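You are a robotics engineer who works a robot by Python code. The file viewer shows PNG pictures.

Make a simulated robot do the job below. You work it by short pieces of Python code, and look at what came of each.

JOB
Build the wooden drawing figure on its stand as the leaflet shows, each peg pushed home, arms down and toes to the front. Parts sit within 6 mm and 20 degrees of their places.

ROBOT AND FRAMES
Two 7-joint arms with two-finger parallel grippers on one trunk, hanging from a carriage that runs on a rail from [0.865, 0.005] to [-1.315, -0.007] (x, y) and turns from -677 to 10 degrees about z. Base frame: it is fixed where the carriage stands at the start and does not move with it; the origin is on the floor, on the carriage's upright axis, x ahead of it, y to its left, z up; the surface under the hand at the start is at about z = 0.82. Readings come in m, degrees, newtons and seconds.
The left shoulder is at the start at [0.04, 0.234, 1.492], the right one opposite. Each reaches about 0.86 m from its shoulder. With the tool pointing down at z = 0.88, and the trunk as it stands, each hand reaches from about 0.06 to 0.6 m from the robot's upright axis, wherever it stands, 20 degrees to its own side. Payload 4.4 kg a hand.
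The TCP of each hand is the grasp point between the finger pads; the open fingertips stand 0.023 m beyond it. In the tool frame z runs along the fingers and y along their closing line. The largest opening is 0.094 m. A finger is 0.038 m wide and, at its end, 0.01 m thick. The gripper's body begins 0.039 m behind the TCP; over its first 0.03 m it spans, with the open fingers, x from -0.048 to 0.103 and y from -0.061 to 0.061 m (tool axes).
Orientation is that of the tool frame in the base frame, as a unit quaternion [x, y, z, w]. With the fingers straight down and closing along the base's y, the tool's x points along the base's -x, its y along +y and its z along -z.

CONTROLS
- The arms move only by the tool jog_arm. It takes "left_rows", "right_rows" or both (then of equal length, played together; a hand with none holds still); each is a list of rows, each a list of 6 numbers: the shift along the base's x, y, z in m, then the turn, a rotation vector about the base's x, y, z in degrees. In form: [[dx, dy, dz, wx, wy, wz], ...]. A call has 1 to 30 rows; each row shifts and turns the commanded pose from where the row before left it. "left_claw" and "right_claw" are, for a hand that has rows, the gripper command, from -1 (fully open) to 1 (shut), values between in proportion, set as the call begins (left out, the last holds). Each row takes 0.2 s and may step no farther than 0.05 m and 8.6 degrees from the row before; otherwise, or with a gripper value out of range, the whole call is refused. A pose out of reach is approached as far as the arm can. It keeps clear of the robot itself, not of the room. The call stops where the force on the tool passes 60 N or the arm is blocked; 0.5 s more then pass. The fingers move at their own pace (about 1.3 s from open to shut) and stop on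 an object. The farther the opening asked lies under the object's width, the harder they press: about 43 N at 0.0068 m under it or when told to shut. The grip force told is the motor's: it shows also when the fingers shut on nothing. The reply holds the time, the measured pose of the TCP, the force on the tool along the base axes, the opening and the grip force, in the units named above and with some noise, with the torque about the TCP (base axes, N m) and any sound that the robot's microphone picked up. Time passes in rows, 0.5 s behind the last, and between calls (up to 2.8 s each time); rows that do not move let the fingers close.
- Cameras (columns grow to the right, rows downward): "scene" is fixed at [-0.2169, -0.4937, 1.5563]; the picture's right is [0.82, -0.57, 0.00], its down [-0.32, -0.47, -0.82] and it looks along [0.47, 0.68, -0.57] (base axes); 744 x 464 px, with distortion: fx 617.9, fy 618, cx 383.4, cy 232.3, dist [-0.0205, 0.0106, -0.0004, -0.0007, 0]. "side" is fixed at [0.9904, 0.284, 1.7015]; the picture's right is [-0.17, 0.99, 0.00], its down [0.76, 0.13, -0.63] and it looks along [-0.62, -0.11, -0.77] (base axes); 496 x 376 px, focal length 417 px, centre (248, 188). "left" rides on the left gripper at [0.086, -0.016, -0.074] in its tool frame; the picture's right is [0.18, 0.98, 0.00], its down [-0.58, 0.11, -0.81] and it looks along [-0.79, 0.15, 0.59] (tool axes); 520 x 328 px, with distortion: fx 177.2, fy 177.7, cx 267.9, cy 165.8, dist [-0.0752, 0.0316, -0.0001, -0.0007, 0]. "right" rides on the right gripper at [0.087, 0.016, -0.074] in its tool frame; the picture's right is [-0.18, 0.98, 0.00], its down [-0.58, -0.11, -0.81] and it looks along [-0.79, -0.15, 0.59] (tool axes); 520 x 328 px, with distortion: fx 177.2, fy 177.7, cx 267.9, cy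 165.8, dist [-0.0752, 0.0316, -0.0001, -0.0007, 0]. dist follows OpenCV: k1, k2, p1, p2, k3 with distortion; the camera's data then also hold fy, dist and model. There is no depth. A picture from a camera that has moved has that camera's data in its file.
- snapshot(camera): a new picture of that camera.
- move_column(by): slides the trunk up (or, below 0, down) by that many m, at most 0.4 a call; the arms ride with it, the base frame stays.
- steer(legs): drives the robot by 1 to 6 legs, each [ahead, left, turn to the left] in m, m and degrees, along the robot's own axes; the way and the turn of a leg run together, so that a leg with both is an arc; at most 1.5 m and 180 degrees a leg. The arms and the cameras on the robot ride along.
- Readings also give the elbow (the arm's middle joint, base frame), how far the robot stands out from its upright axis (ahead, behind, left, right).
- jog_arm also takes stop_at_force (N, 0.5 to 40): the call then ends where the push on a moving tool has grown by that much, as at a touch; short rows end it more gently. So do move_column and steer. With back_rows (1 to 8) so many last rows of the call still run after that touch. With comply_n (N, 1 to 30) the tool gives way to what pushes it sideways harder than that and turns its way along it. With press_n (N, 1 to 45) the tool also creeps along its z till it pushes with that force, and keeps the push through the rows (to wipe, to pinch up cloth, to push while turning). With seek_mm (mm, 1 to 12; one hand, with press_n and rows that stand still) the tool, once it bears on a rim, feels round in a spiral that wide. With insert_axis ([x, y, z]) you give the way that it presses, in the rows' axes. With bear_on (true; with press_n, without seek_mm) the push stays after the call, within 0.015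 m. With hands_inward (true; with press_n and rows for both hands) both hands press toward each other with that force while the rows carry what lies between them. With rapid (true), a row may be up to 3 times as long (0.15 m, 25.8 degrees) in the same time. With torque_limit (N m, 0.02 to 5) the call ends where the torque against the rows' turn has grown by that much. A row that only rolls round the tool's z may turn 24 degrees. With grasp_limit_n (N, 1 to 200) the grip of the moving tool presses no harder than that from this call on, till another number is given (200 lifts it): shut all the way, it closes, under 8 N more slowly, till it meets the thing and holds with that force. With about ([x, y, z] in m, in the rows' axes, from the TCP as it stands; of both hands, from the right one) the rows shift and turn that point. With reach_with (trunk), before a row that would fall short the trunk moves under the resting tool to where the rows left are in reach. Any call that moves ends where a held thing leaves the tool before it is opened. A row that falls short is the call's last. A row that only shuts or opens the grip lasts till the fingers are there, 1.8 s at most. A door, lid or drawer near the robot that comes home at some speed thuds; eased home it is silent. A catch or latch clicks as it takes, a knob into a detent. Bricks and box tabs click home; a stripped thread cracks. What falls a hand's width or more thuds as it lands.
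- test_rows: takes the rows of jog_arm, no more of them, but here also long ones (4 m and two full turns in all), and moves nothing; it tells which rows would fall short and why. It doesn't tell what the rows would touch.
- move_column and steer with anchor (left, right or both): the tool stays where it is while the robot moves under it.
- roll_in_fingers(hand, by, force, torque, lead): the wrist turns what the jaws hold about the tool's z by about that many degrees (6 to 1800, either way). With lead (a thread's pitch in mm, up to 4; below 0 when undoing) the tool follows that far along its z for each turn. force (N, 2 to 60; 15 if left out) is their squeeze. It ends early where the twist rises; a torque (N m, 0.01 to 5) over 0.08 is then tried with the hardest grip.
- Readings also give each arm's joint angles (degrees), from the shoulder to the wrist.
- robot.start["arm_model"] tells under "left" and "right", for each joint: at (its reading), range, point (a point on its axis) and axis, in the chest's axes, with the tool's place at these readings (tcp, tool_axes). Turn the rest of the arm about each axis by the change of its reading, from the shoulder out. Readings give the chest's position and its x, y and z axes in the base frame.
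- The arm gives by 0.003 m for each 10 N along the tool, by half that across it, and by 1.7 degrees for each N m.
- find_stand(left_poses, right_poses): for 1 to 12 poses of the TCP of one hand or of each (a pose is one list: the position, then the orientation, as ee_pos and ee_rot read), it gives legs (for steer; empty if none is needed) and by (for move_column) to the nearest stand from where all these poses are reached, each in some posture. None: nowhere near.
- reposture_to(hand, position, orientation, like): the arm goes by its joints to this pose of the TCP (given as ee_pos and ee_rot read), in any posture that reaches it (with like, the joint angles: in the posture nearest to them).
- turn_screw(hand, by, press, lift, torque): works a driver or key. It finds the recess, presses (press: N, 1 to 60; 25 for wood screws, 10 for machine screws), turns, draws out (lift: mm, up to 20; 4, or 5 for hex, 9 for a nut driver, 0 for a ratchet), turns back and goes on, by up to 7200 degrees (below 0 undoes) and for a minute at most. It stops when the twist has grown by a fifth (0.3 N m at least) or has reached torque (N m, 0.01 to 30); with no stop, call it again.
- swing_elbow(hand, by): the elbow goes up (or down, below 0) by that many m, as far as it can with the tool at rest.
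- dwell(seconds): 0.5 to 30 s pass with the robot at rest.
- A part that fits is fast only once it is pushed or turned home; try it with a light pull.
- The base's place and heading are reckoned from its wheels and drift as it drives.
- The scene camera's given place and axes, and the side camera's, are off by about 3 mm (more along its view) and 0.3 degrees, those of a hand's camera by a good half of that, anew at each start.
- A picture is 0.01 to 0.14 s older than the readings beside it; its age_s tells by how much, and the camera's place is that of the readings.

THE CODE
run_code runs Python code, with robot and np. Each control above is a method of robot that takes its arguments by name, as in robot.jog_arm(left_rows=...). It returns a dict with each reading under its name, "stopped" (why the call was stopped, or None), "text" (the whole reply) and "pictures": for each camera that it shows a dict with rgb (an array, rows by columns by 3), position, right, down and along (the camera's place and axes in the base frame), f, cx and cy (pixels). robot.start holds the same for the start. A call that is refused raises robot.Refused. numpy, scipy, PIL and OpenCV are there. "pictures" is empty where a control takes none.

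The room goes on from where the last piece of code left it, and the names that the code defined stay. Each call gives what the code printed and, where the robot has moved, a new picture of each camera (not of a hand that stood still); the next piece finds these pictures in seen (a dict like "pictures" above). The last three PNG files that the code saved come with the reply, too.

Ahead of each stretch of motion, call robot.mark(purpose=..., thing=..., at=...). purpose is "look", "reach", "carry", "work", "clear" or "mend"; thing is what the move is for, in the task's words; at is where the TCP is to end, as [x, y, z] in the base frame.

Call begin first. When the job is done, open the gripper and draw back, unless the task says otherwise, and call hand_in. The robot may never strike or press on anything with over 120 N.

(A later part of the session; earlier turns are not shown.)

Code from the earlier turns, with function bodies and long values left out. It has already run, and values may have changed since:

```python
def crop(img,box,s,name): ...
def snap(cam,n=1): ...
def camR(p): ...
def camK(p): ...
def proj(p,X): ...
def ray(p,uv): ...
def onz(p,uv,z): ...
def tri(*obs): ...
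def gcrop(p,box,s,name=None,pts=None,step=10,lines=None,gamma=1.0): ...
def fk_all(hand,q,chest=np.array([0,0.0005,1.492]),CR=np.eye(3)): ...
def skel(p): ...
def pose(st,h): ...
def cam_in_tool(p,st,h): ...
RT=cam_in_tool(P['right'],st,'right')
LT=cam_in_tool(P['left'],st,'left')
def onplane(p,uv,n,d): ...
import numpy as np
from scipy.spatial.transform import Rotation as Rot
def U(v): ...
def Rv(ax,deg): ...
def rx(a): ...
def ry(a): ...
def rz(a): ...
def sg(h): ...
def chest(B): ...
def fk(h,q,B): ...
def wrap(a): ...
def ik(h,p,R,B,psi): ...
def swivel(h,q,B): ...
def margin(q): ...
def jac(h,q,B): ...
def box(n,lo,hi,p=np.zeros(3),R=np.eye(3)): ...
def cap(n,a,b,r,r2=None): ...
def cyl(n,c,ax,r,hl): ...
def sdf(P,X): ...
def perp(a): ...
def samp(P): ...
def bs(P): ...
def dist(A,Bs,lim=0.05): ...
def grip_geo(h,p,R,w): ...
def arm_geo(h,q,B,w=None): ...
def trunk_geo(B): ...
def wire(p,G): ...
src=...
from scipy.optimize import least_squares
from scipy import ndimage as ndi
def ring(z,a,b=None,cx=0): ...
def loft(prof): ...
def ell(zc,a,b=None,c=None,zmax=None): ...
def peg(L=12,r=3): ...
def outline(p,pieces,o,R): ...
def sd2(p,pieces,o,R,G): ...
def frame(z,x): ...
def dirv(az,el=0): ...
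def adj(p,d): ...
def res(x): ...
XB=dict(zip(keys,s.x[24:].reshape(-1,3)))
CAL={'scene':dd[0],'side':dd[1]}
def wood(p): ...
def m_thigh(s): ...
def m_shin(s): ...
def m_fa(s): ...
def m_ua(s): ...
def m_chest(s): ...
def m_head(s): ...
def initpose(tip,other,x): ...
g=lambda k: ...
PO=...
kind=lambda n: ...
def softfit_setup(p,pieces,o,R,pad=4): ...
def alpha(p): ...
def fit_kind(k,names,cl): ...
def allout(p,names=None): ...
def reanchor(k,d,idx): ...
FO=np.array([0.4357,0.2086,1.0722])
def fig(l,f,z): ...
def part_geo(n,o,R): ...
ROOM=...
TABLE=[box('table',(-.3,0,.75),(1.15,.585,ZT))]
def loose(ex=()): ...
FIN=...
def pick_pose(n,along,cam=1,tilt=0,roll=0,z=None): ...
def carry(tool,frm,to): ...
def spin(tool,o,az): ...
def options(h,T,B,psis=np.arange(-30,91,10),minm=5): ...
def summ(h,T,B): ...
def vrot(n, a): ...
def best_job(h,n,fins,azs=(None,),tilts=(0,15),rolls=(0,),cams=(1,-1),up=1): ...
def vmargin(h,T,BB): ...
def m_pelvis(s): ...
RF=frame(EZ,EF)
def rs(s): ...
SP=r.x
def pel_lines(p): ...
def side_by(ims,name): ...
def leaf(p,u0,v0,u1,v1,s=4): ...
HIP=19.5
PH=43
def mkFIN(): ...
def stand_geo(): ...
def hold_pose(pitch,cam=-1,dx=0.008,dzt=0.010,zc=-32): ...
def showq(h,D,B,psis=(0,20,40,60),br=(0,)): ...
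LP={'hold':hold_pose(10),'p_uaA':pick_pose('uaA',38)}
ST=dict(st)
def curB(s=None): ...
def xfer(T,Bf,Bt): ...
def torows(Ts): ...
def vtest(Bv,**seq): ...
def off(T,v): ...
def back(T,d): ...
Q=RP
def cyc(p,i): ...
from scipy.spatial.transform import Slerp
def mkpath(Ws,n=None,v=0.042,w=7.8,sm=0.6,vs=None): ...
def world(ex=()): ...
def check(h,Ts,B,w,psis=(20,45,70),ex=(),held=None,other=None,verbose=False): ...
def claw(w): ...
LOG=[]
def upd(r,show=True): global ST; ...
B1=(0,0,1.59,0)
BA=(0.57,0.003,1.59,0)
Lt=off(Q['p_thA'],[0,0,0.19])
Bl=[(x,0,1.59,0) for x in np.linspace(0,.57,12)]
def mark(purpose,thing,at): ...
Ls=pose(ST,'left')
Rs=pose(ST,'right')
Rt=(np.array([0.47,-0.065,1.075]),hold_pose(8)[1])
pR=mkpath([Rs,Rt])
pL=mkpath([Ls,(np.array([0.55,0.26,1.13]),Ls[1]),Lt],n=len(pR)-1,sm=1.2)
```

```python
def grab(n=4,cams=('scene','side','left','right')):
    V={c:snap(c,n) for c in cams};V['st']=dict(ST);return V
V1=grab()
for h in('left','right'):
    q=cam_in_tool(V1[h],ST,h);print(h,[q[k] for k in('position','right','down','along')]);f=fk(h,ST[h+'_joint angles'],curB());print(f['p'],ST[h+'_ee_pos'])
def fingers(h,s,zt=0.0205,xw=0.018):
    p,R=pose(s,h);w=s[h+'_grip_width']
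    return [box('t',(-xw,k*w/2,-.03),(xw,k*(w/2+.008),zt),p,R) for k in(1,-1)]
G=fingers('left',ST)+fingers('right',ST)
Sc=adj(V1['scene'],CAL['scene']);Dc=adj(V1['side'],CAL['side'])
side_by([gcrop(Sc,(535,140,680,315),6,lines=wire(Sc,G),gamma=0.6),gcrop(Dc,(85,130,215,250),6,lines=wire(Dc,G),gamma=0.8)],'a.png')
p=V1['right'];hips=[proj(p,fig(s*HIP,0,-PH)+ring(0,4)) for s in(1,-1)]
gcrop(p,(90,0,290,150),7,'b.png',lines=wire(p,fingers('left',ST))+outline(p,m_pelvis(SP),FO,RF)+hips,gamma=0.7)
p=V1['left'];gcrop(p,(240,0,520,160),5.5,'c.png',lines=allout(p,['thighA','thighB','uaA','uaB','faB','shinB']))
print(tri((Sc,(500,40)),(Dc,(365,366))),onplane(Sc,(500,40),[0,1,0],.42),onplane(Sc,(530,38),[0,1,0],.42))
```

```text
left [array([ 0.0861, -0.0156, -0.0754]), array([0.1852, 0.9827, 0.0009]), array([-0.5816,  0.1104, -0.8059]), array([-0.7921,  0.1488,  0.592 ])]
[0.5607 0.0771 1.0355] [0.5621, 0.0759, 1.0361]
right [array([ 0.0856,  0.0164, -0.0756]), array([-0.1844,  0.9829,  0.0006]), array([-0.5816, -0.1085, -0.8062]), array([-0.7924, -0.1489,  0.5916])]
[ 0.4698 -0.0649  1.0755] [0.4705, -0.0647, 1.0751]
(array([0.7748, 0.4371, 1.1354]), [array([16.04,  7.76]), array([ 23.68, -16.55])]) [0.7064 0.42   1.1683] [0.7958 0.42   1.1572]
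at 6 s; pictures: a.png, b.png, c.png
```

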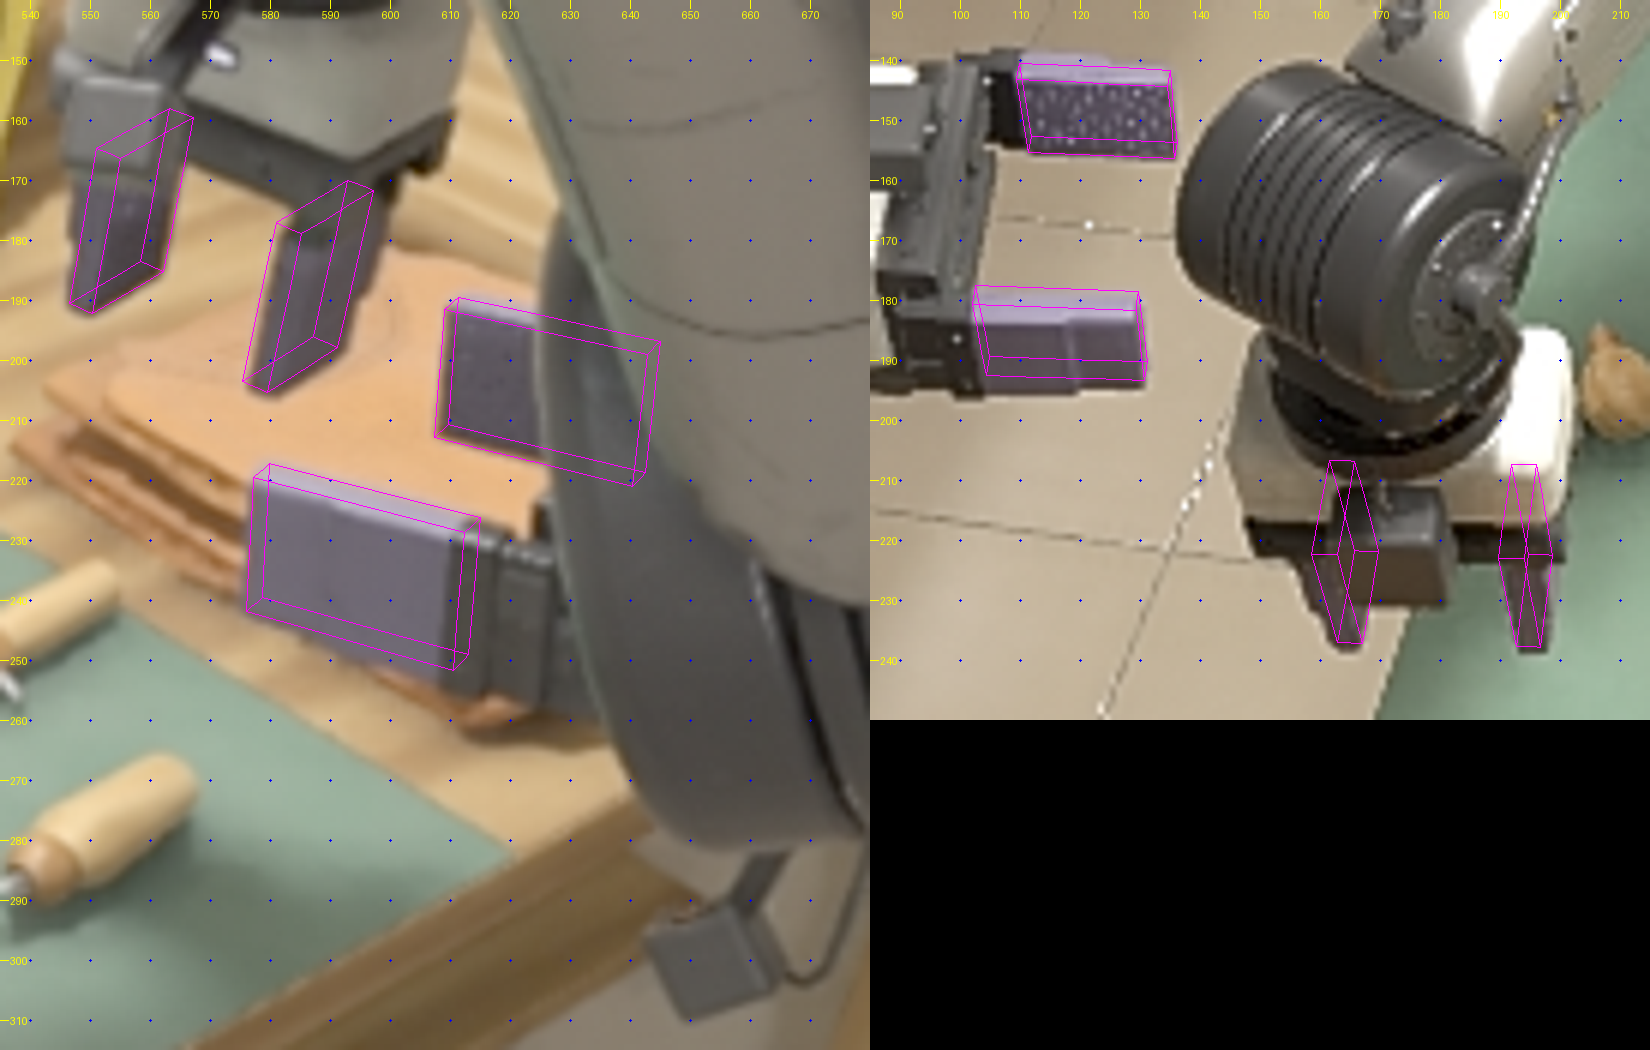

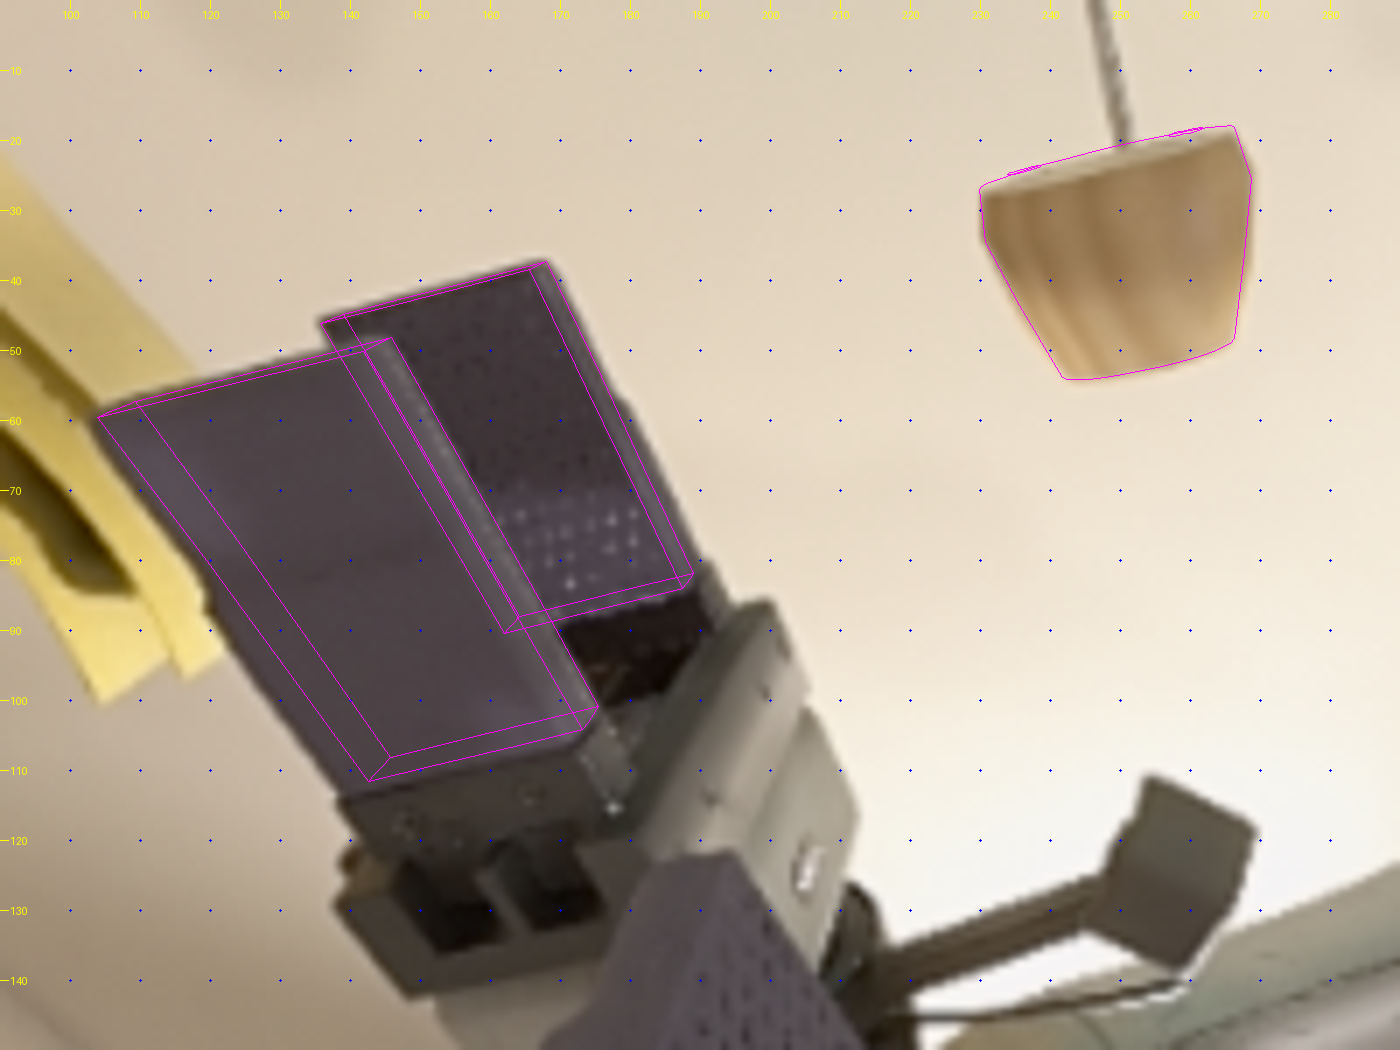

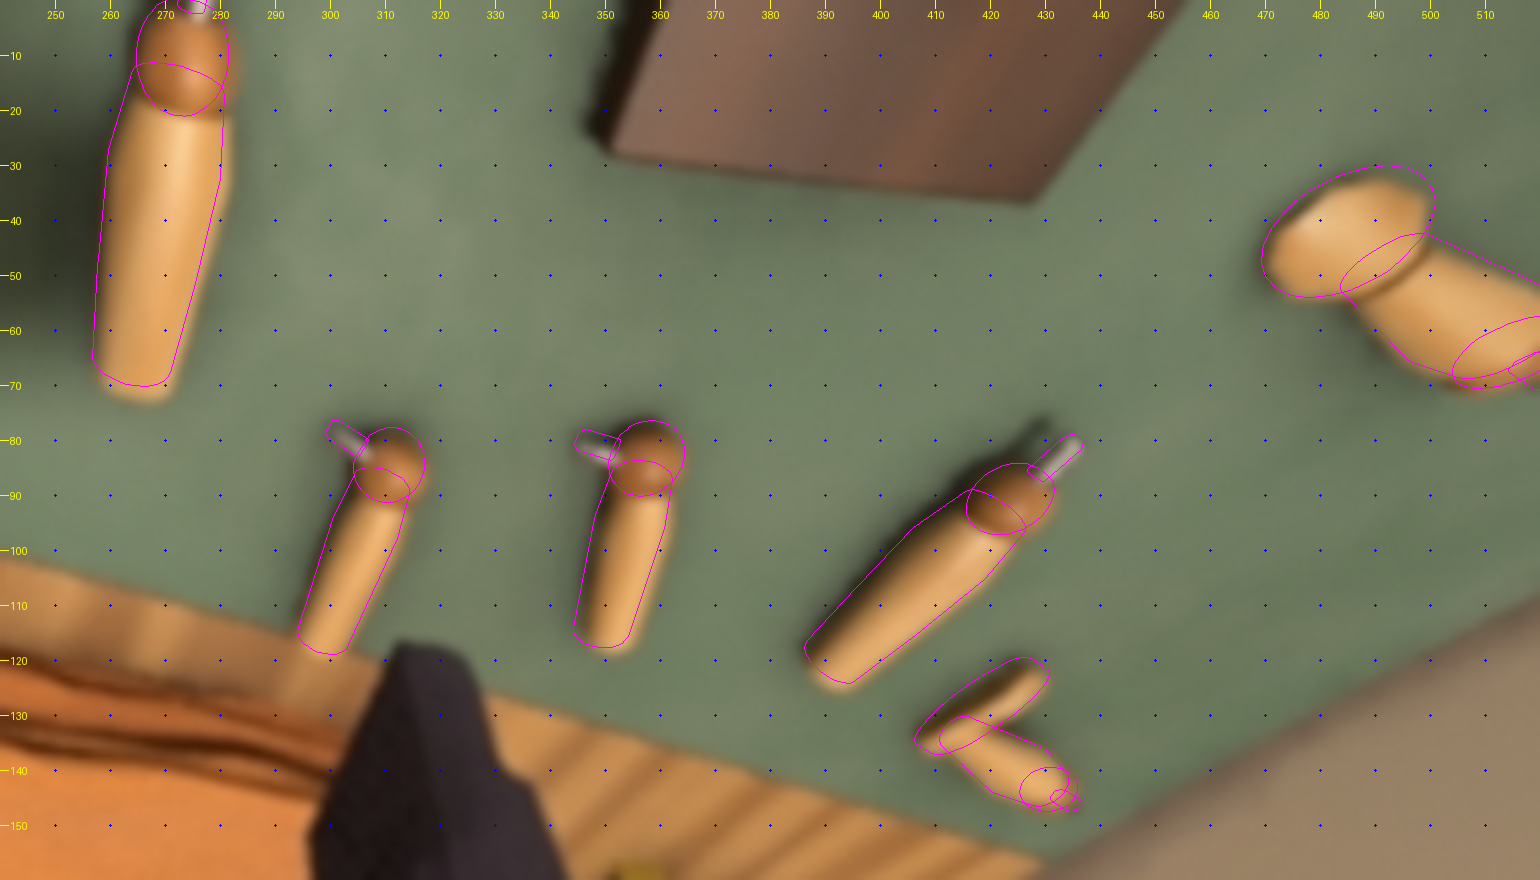

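```python
ROOM[3]=box('yellow',(.73,.355,.8),(.88,.5,1.175))
src=src.replace("box('cam',(.066,-s*.016-.026,-.105),(.108,-s*.016+.026,-.058),p,R)","box('cam',(.07,-s*.016-.019,-.100),(.110,-s*.016+.019,-.062),p,R)").replace("-s*.016-.018,-.115),(.09,-s*.016+.018,-.085)","-s*.016-.014,-.11),(.09,-s*.016+.014,-.075)");exec(src)
MT={'left':[LT,cam_in_tool(V1['left'],ST,'left')],'right':[RT,cam_in_tool(V1['right'],ST,'right')]}
mark('reach','thigh',Q['p_thA'][0])
r=upd(robot.steer(legs=[[0.57,0,0]],anchor='both'))
```

```text
time_s: 17.8
left_ee_pos: [0.5661, 0.0767, 1.0364]
left_ee_rot: [-0.073, 0.997, 0.001, -0.003]
left_contact_force: [0.6, -0.3, -0.6]
left_ft_torque: [0.02, -0.04, -0.02]
left_grip_width: 0.0499
left_gripper_force: 0.1
left_joint angles: [-39.3, 19.4, -51.3, 116.0, -19.7, -77.7, 63.9]
left_elbow: [0.401, 0.3392, 1.2968]
right_ee_pos: [0.4753, -0.0646, 1.0742]
right_ee_rot: [0.595, -0.464, -0.518, -0.403]
right_contact_force: [0.5, 0.1, -0.6]
right_ft_torque: [0.01, 0.02, 0.02]
right_grip_width: 0.0938
right_gripper_force: 0.1
right_joint angles: [-42.8, 33.4, -43.3, 99.3, 105.7, -50.7, -138.5]
right_elbow: [0.4114, -0.42, 1.3385]
trunk travel left (down, up): [-0.727, 0.043]
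robot x, y, heading: [0.5757, 0.0022, 0.1]
stands out: [0.258, 0.255, 0.411, 0.507]
chest position: [0.5744, 0.0028, 1.5896]
chest axes: [[1.0, 0.0036, 0.0], [-0.0036, 1.0, -0.0001], [0.0, 0.0001, 1.0]]
psi [50.4, 52.6]
at 18 s; pictures: scene, right, left, side
```

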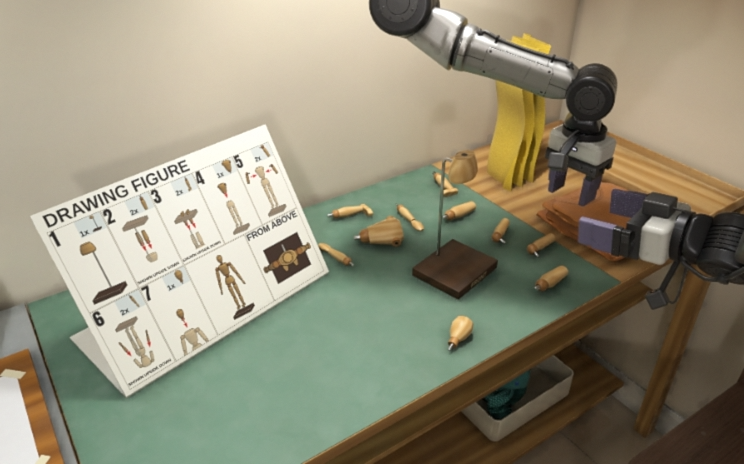

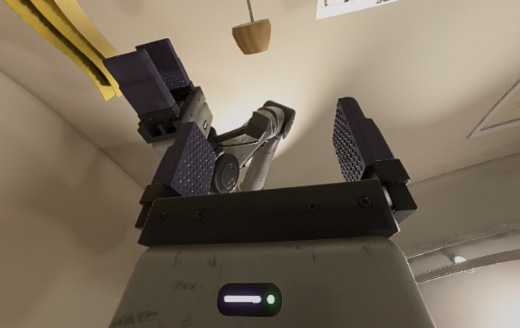

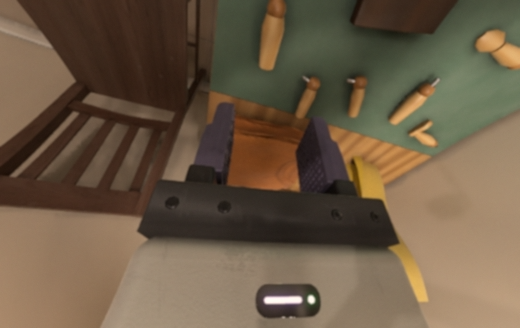

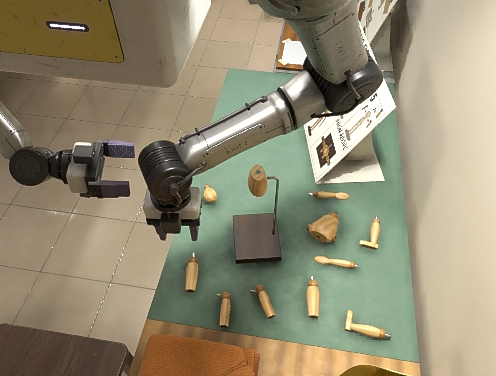

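```python
V2=grab()
for h in('left','right'): MT[h].append(cam_in_tool(V2[h],ST,h)); print(MT[h][-1]['position'])
def gray(p): return p['rgb'].mean(2).astype(np.float32)
def track(pa,pb,uv,guess=(0,0),r=8,f=None):
    f=f or (lambda p:((p['rgb'][...,0]-p['rgb'][...,1])/(p['rgb'][...,0]+p['rgb'][...,1]+1)).astype(np.float32))
    A=f(pa);Bm=f(pb);yy,xx=np.mgrid[-r:r+1,-r:r+1];a=ndi.map_coordinates(A,[uv[1]-.5+yy,uv[0]-.5+xx],order=1,mode='nearest');a=(a-a.mean())/a.std()
    def rs(d):
        b=ndi.map_coordinates(Bm,[uv[1]-.5+yy+d[1],uv[0]-.5+xx+d[0]],order=3,mode='nearest');return ((b-b.mean())/b.std()-a).ravel()
    s=least_squares(rs,np.array(guess,float)+1e-3,diff_step=None,x_scale=1,jac=lambda d:np.array([(rs(d+e*.05)-rs(d-e*.05))/.1 for e in np.eye(2)]).T);return s.x,np.sqrt(2*s.cost/a.size)
for h,X in[('left',XB['uaA ball']),('left',XB['uaB ball']),('left',XB['thighB ball']),('left',XB['thighA end']),('right',fig(0,0,-20))]:
    a=proj(V1[h],X)[0];b=proj(V2[h],X)[0];print(h,b-a,track(V1[h],V2[h],a,b-a,r=10 if h=='left' else 24))
G=fingers('left',ST)+fingers('right',ST)
Sc=adj(V2['scene'],CAL['scene']);Dc=adj(V2['side'],CAL['side'])
side_by([gcrop(Sc,(535,150,655,265),8,lines=wire(Sc,G),gamma=0.6),gcrop(Dc,(95,130,205,250),8,lines=wire(Dc,G),gamma=0.8)],'a.png')
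p=V2['left'];gcrop(p,(240,0,520,160),5.5,'c.png',lines=allout(p,['thighA','thighB','uaA','uaB','faB','shinB']))
side_by([leaf(V2['scene'],880,110,1480,590,2.5)],'b.png')
```

```text
[ 0.0862 -0.0176 -0.0748]
[ 0.0853  0.0179 -0.0772]
left [ 1.6253 -1.5165] (array([ 2.3064, -1.9888]), np.float32(0.11657918))
left [ 1.9287 -1.4329] (array([ 2.4258, -1.843 ]), np.float32(0.13099791))
left [ 2.2717 -1.2515] (array([ 3.0018, -1.4525]), np.float32(0.076655835))
left [ 1.3721 -1.911 ] (array([ 1.6283, -2.0378]), np.float32(0.101659365))
right [ 1.651  -0.0859] (array([1.8711, 0.4627]), np.float32(0.19059846))
at 18 s; pictures: a.png, c.png, b.png
```

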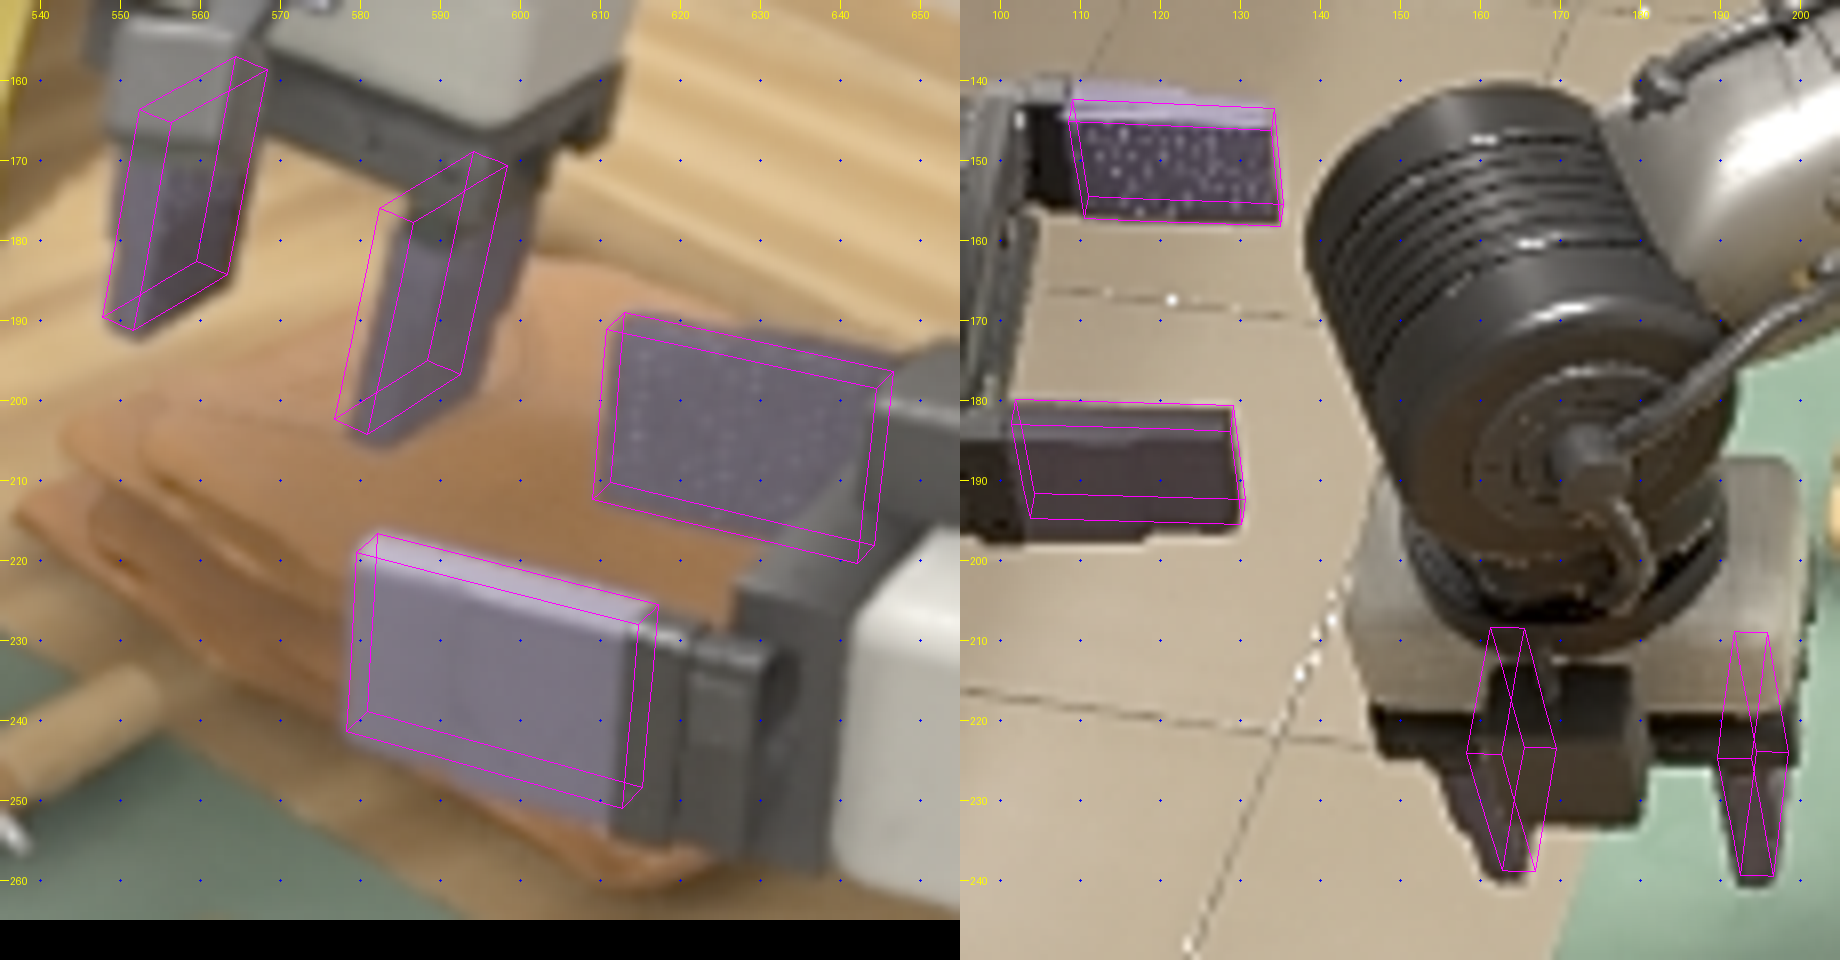

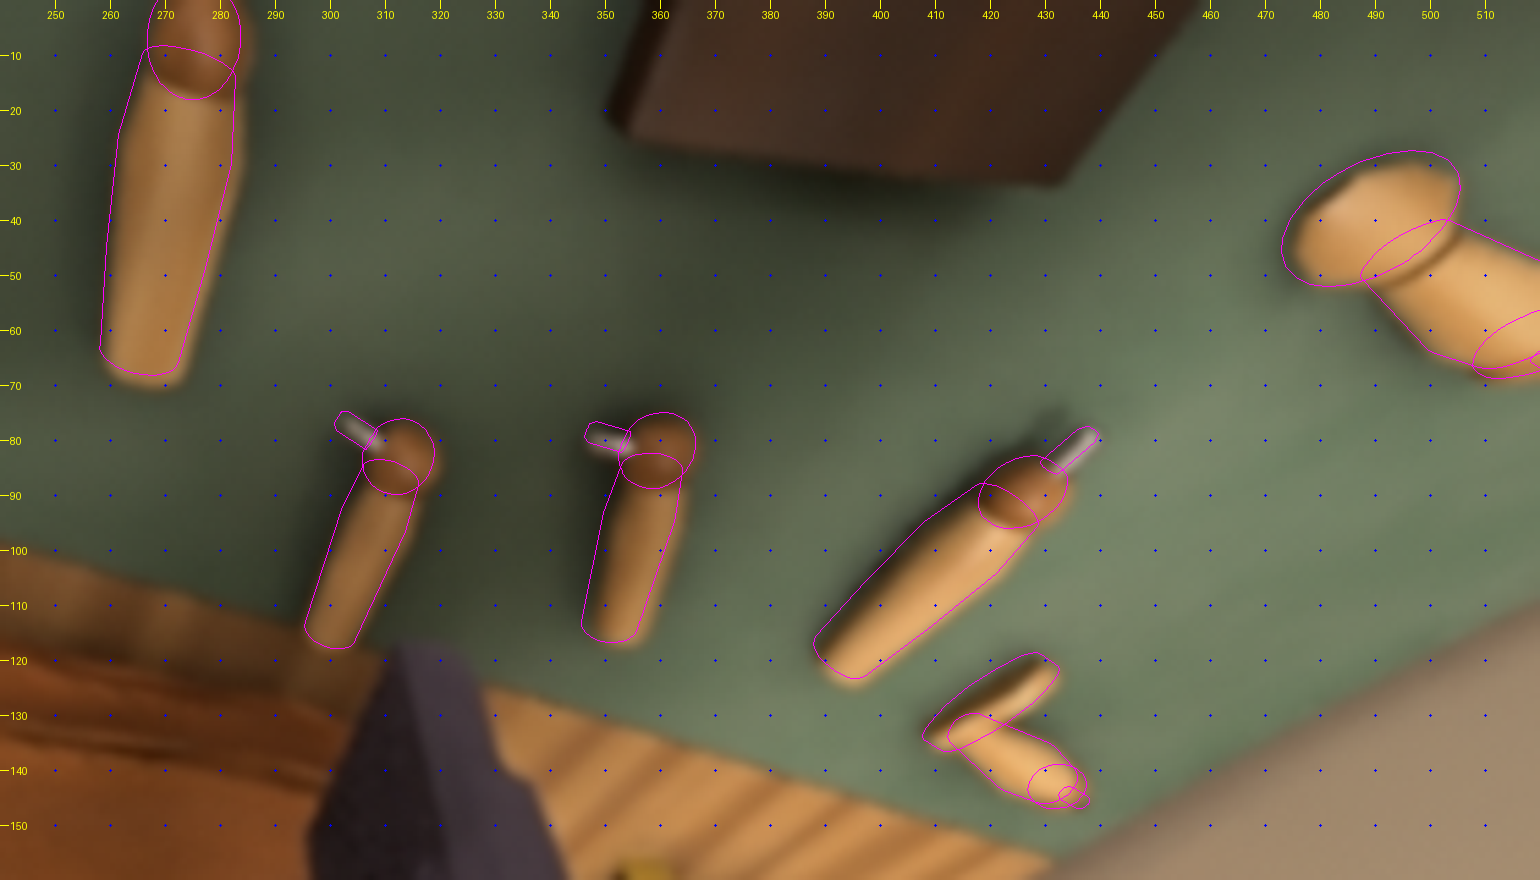

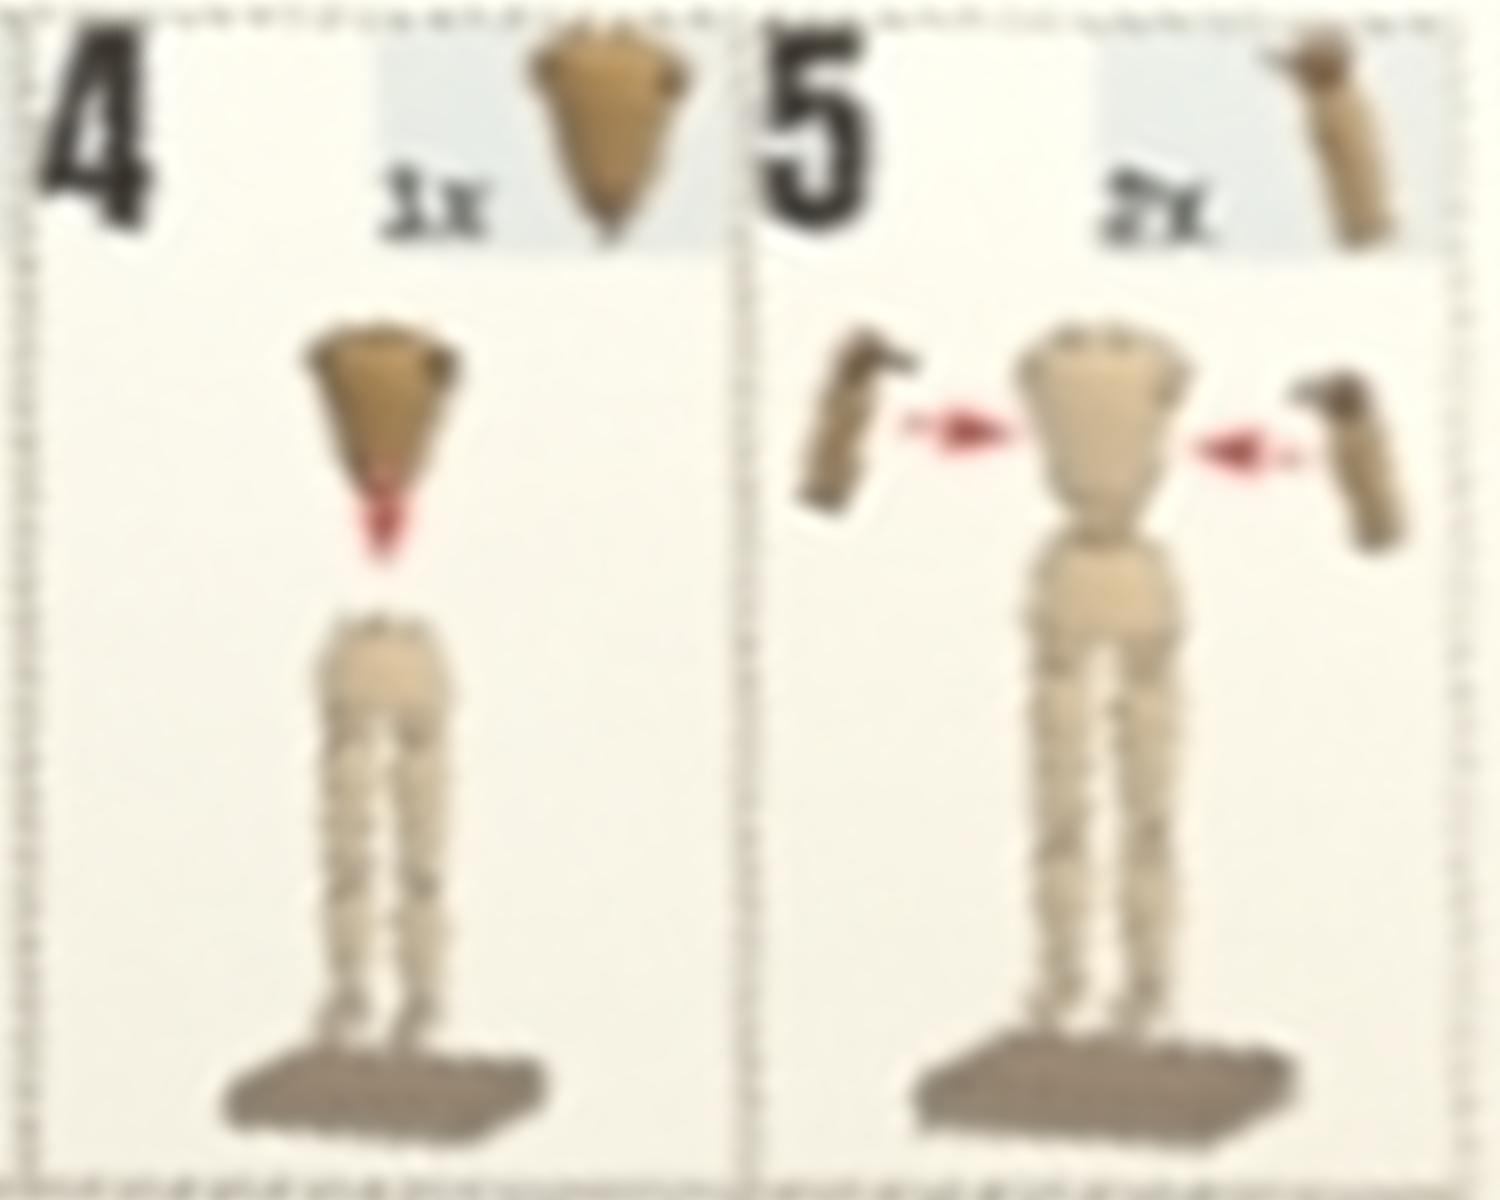

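```python
def mount(h):
    return np.mean([m['position'] for m in MT[h]],0),Rot.from_matrix([camR(m) for m in MT[h]]).mean().as_matrix()
def est(h,pic=None,s=None):
    s=s or ST;p,R=pose(s,h);f=fk(h,s[h+'_joint angles'],curB(s));Ps=[p];Rs=[R,f['R']]
    if pic is not None:
        mp,mR=mount(h);Rc=camR(pic)@mR.T;Rs.append(Rc);Ps+=[pic['position']-Rc@mp]*2
    return np.mean(Ps,0),Rot.from_matrix(Rs).mean().as_matrix()
CMD={h:est(h,V2[h]) for h in('left','right')}
def brief(r,hs=('left','right')):
    print('t',r.get('time_s'),'stopped:',r['stopped'])
    for h in hs:
        print(' ',h,r[h+'_ee_pos'],'cmd',CMD[h][0],'dR',np.round(np.degrees(Rot.from_matrix(pose(r,h)[1]@CMD[h][1].T).as_rotvec()),1),'F',r[h+'_contact_force'],'T',r[h+'_ft_torque'],'w',r[h+'_grip_width'],r[h+'_gripper_force'],'\n      q',r[h+'_joint angles'],'E',r[h+'_elbow'],'psi',round(float(swivel(h,np.array(r[h+'_joint angles']),curB())),1))
    std=('time_s','_ee_pos','_ee_rot','_contact_force:','_ft_torque:','_grip_width','_gripper_force','_joint angles','_elbow','trunk travel','robot x','chest axes')
    print('  '+' | '.join(l for l in r['text'].split('\n') if not any(k in l for k in std)))
def go(left=None,right=None,show=True,**kw):
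    for h,p in(('left',left),('right',right)):
        if p is not None: kw[h+'_rows']=torows(p)
    r=upd(robot.jog_arm(**kw),False)
    for h,p in(('left',left),('right',right)):
        if p is not None:
            CMD[h]=p[-1]
            if h in r['pictures']: MT[h].append(cam_in_tool(r['pictures'][h],r,h))
            if r['stopped'] or 'press_n' in kw or 'comply_n' in kw: CMD[h]=est(h,r['pictures'].get(h))
    if show: brief(r)
    return r
T=off(Q['p_thA'],[0.0015,0.0007,0.007])
p=mkpath([CMD['left'],off(T,[0,0,.03]),T],vs=[.042,.022]);check('left',p,curB(),.05,ex=['thighA'],other=arm_geo('right',ST['right_joint angles'],curB(),.094))
mark('reach','thigh',T[0])
r=go(left=p,left_claw=claw(0.046))
V3=grab(3,('scene','side','left'))
G=fingers('left',ST);Sc=adj(V3['scene'],CAL['scene'])
side_by([gcrop(Sc,(510,235,600,315),8,lines=wire(Sc,G),gamma=0.7),gcrop(V3['left'],(190,20,360,200),5,lines=allout(V3['left'],['thighA'])+wire(V3['left'],G),gamma=0.7)],'a.png')
```

```text
left rows 7 max step 0.040 0.1 | grip (0.0455, 'tip', 'uaA', 7) | table (0.05, None, None, 0) | part (9,) | other (0.05, None, None, 0) 
    arm {20: (0.0378, 'fore', 'pelvis', 7), 45: (0.0208, 'fore', 'pelvis', 7), 70: (0.0379, 'fore', 'pelvis', 7)}
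t 19.7 stopped: None
  left [0.5652, 0.0782, 0.8541] cmd [0.5633 0.0787 0.853 ] dR [-0.1 -0.2 -0.1] F [0.3, -0.2, -0.1] T [0.01, -0.01, -0.04] w 0.0458 0.0 
      q [-27.1, 10.6, -49.5, 73.7, -18.5, -49.4, 69.3] E [0.4638, 0.2835, 1.2509] psi 48.5
  right [0.4754, -0.0644, 1.0742] cmd [ 0.4749 -0.0656  1.0744] dR [ 0. -0.  0.] F [-0.3, 0.7, 0.0] T [-0.01, -0.01, -0.01] w 0.0938 0.0 
      q [-42.8, 33.4, -43.3, 99.4, 105.7, -50.6, -138.5] E [0.4114, -0.42, 1.3385] psi 52.6
  left joints allow a turn about the tool's z of: [320.0, -90.0] | stands out: [0.258, 0.244, 0.362, 0.506] | chest position: [0.5745, 0.003, 1.5893]
at 20 s; pictures: scene, left, side, a.png
```

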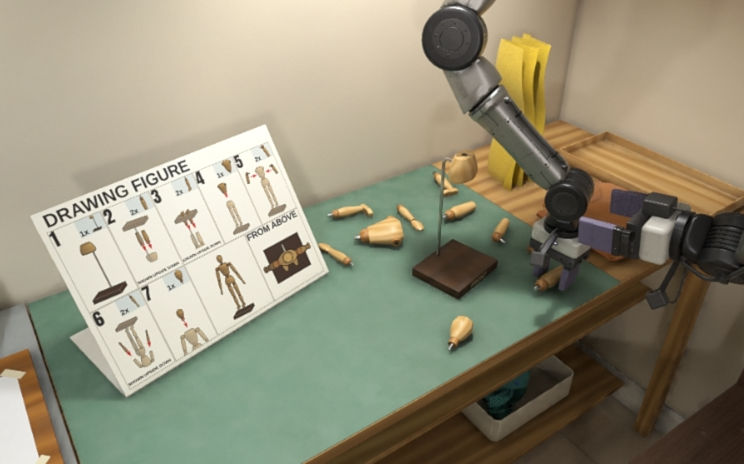

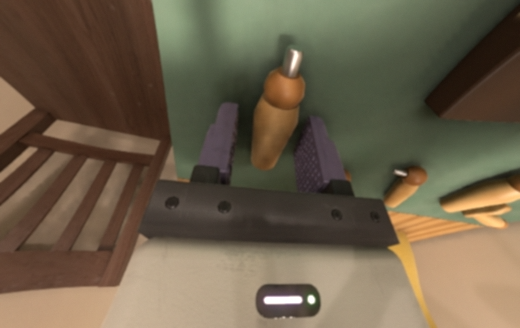

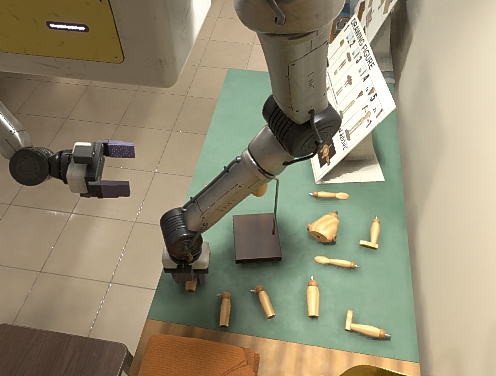

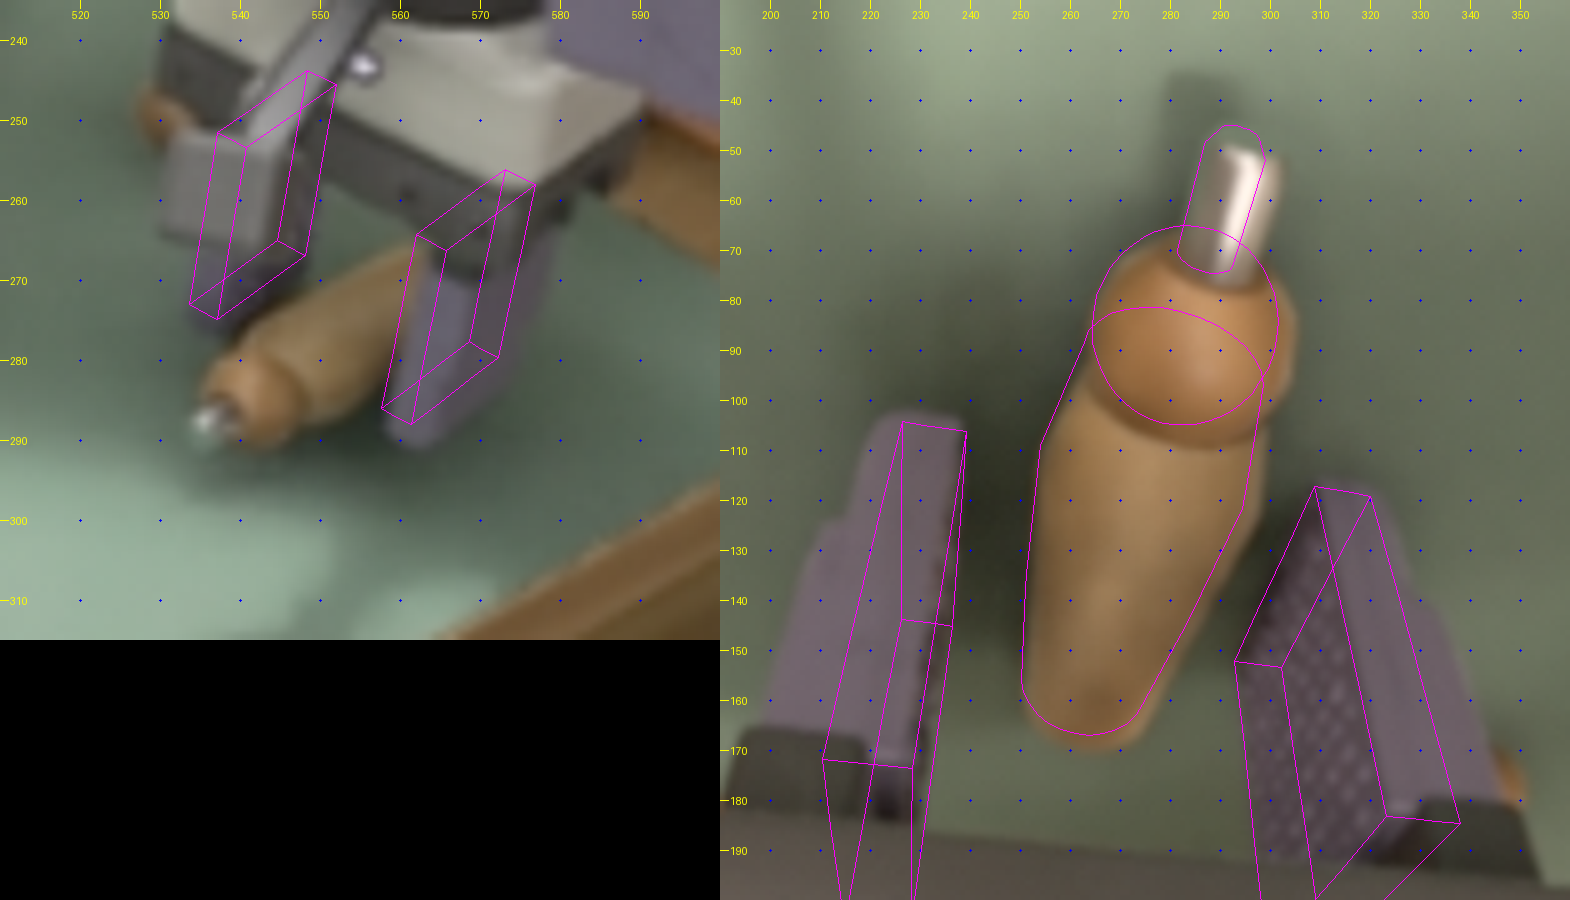

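```python
T=CMD['left']
p=[T]+[off(T,[0,0,-d]) for d in(.004,.007,.009,.011,.013)];p.append(off(p[-1],[0,0,.002]))
mark('reach','thigh',Q['p_thA'][0])
r=go(left=p,stop_at_force=2.5,back_rows=1)
```

```text
t 21.7 stopped: None
  left [0.563, 0.0778, 0.8442] cmd [0.5633 0.0787 0.842 ] dR [ 0.  -0.2 -0.1] F [0.3, -0.4, 0.0] T [-0.01, 0.02, -0.03] w 0.0458 0.1 
      q [-26.5, 9.7, -49.3, 71.0, -19.0, -47.8, 69.7] E [0.4665, 0.2785, 1.2458] psi 48.2
  right [0.4753, -0.0644, 1.0742] cmd [ 0.4749 -0.0656  1.0744] dR [ 0. -0.  0.] F [0.5, 0.2, 0.0] T [0.0, -0.04, -0.01] w 0.0938 0.1 
      q [-42.9, 33.4, -43.3, 99.4, 105.7, -50.6, -138.5] E [0.4114, -0.42, 1.3385] psi 52.6
  left joints allow a turn about the tool's z of: [320.0, -80.0] | a touch in row 5; it went on from row 6 | stands out: [0.258, 0.244, 0.357, 0.507] | chest position: [0.5744, 0.0029, 1.5893]
at 22 s; pictures: scene, left, side
```

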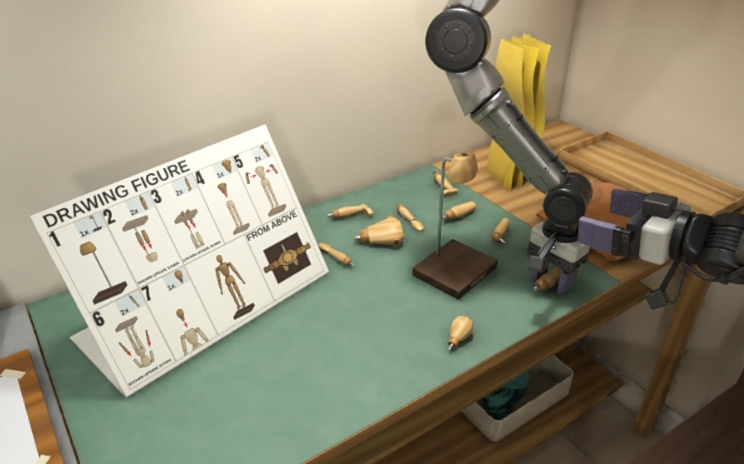

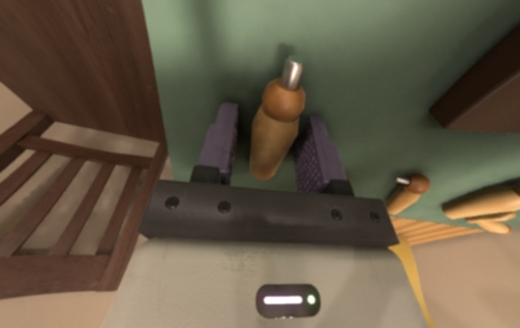

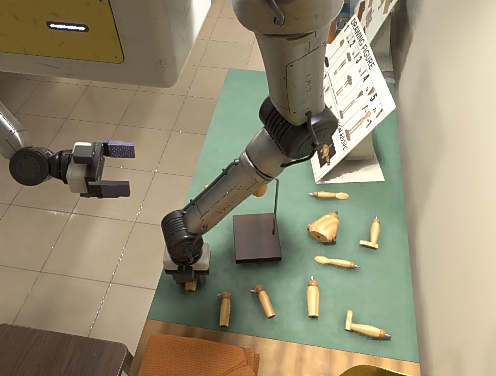

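```python
V4=grab(3,('scene','side','left'));CMD['left']=est('left',V4['left']);print(CMD['left'][0],fk('left',ST['left_joint angles'],curB())['p'])
ZT=0.8205
r=go(left=[CMD['left']]*2,left_claw=1)
V5=grab(4,('scene','side','left'))
G=fingers('left',ST)
side_by([gcrop(V['left'],(210,40,350,200),6,lines=None,gamma=0.7) for V in(V4,V5)],'a.png')
```

```text
[0.5635 0.0785 0.8446] [0.5634 0.0773 0.8441]
t 22.7 stopped: None
  left [0.5626, 0.0761, 0.8442] cmd [0.5635 0.0785 0.8446] dR [-0.1 -0.1  0. ] F [0.1, -0.3, 0.5] T [0.02, -0.01, 0.02] w 0.0265 43.2 
      q [-26.6, 9.8, -49.2, 71.2, -19.0, -47.8, 69.7] E [0.4641, 0.276, 1.2464] psi 48.1
  right [0.4754, -0.0644, 1.0742] cmd [ 0.4749 -0.0656  1.0744] dR [ 0. -0.  0.] F [-0.5, 0.5, 0.5] T [-0.05, -0.01, -0.01] w 0.0938 0.2 
      q [-42.8, 33.4, -43.3, 99.4, 105.7, -50.6, -138.5] E [0.4114, -0.42, 1.3385] psi 52.6
  left_mean force: [-0.11, -0.05, 0.15] | right_mean force: [0.19, -0.07, 0.04] | left joints allow a turn about the tool's z of: [320.0, -80.0] | stands out: [0.258, 0.244, 0.358, 0.507] | chest position: [0.5745, 0.0029, 1.5893]
at 23 s; pictures: scene, left, side, a.png
```

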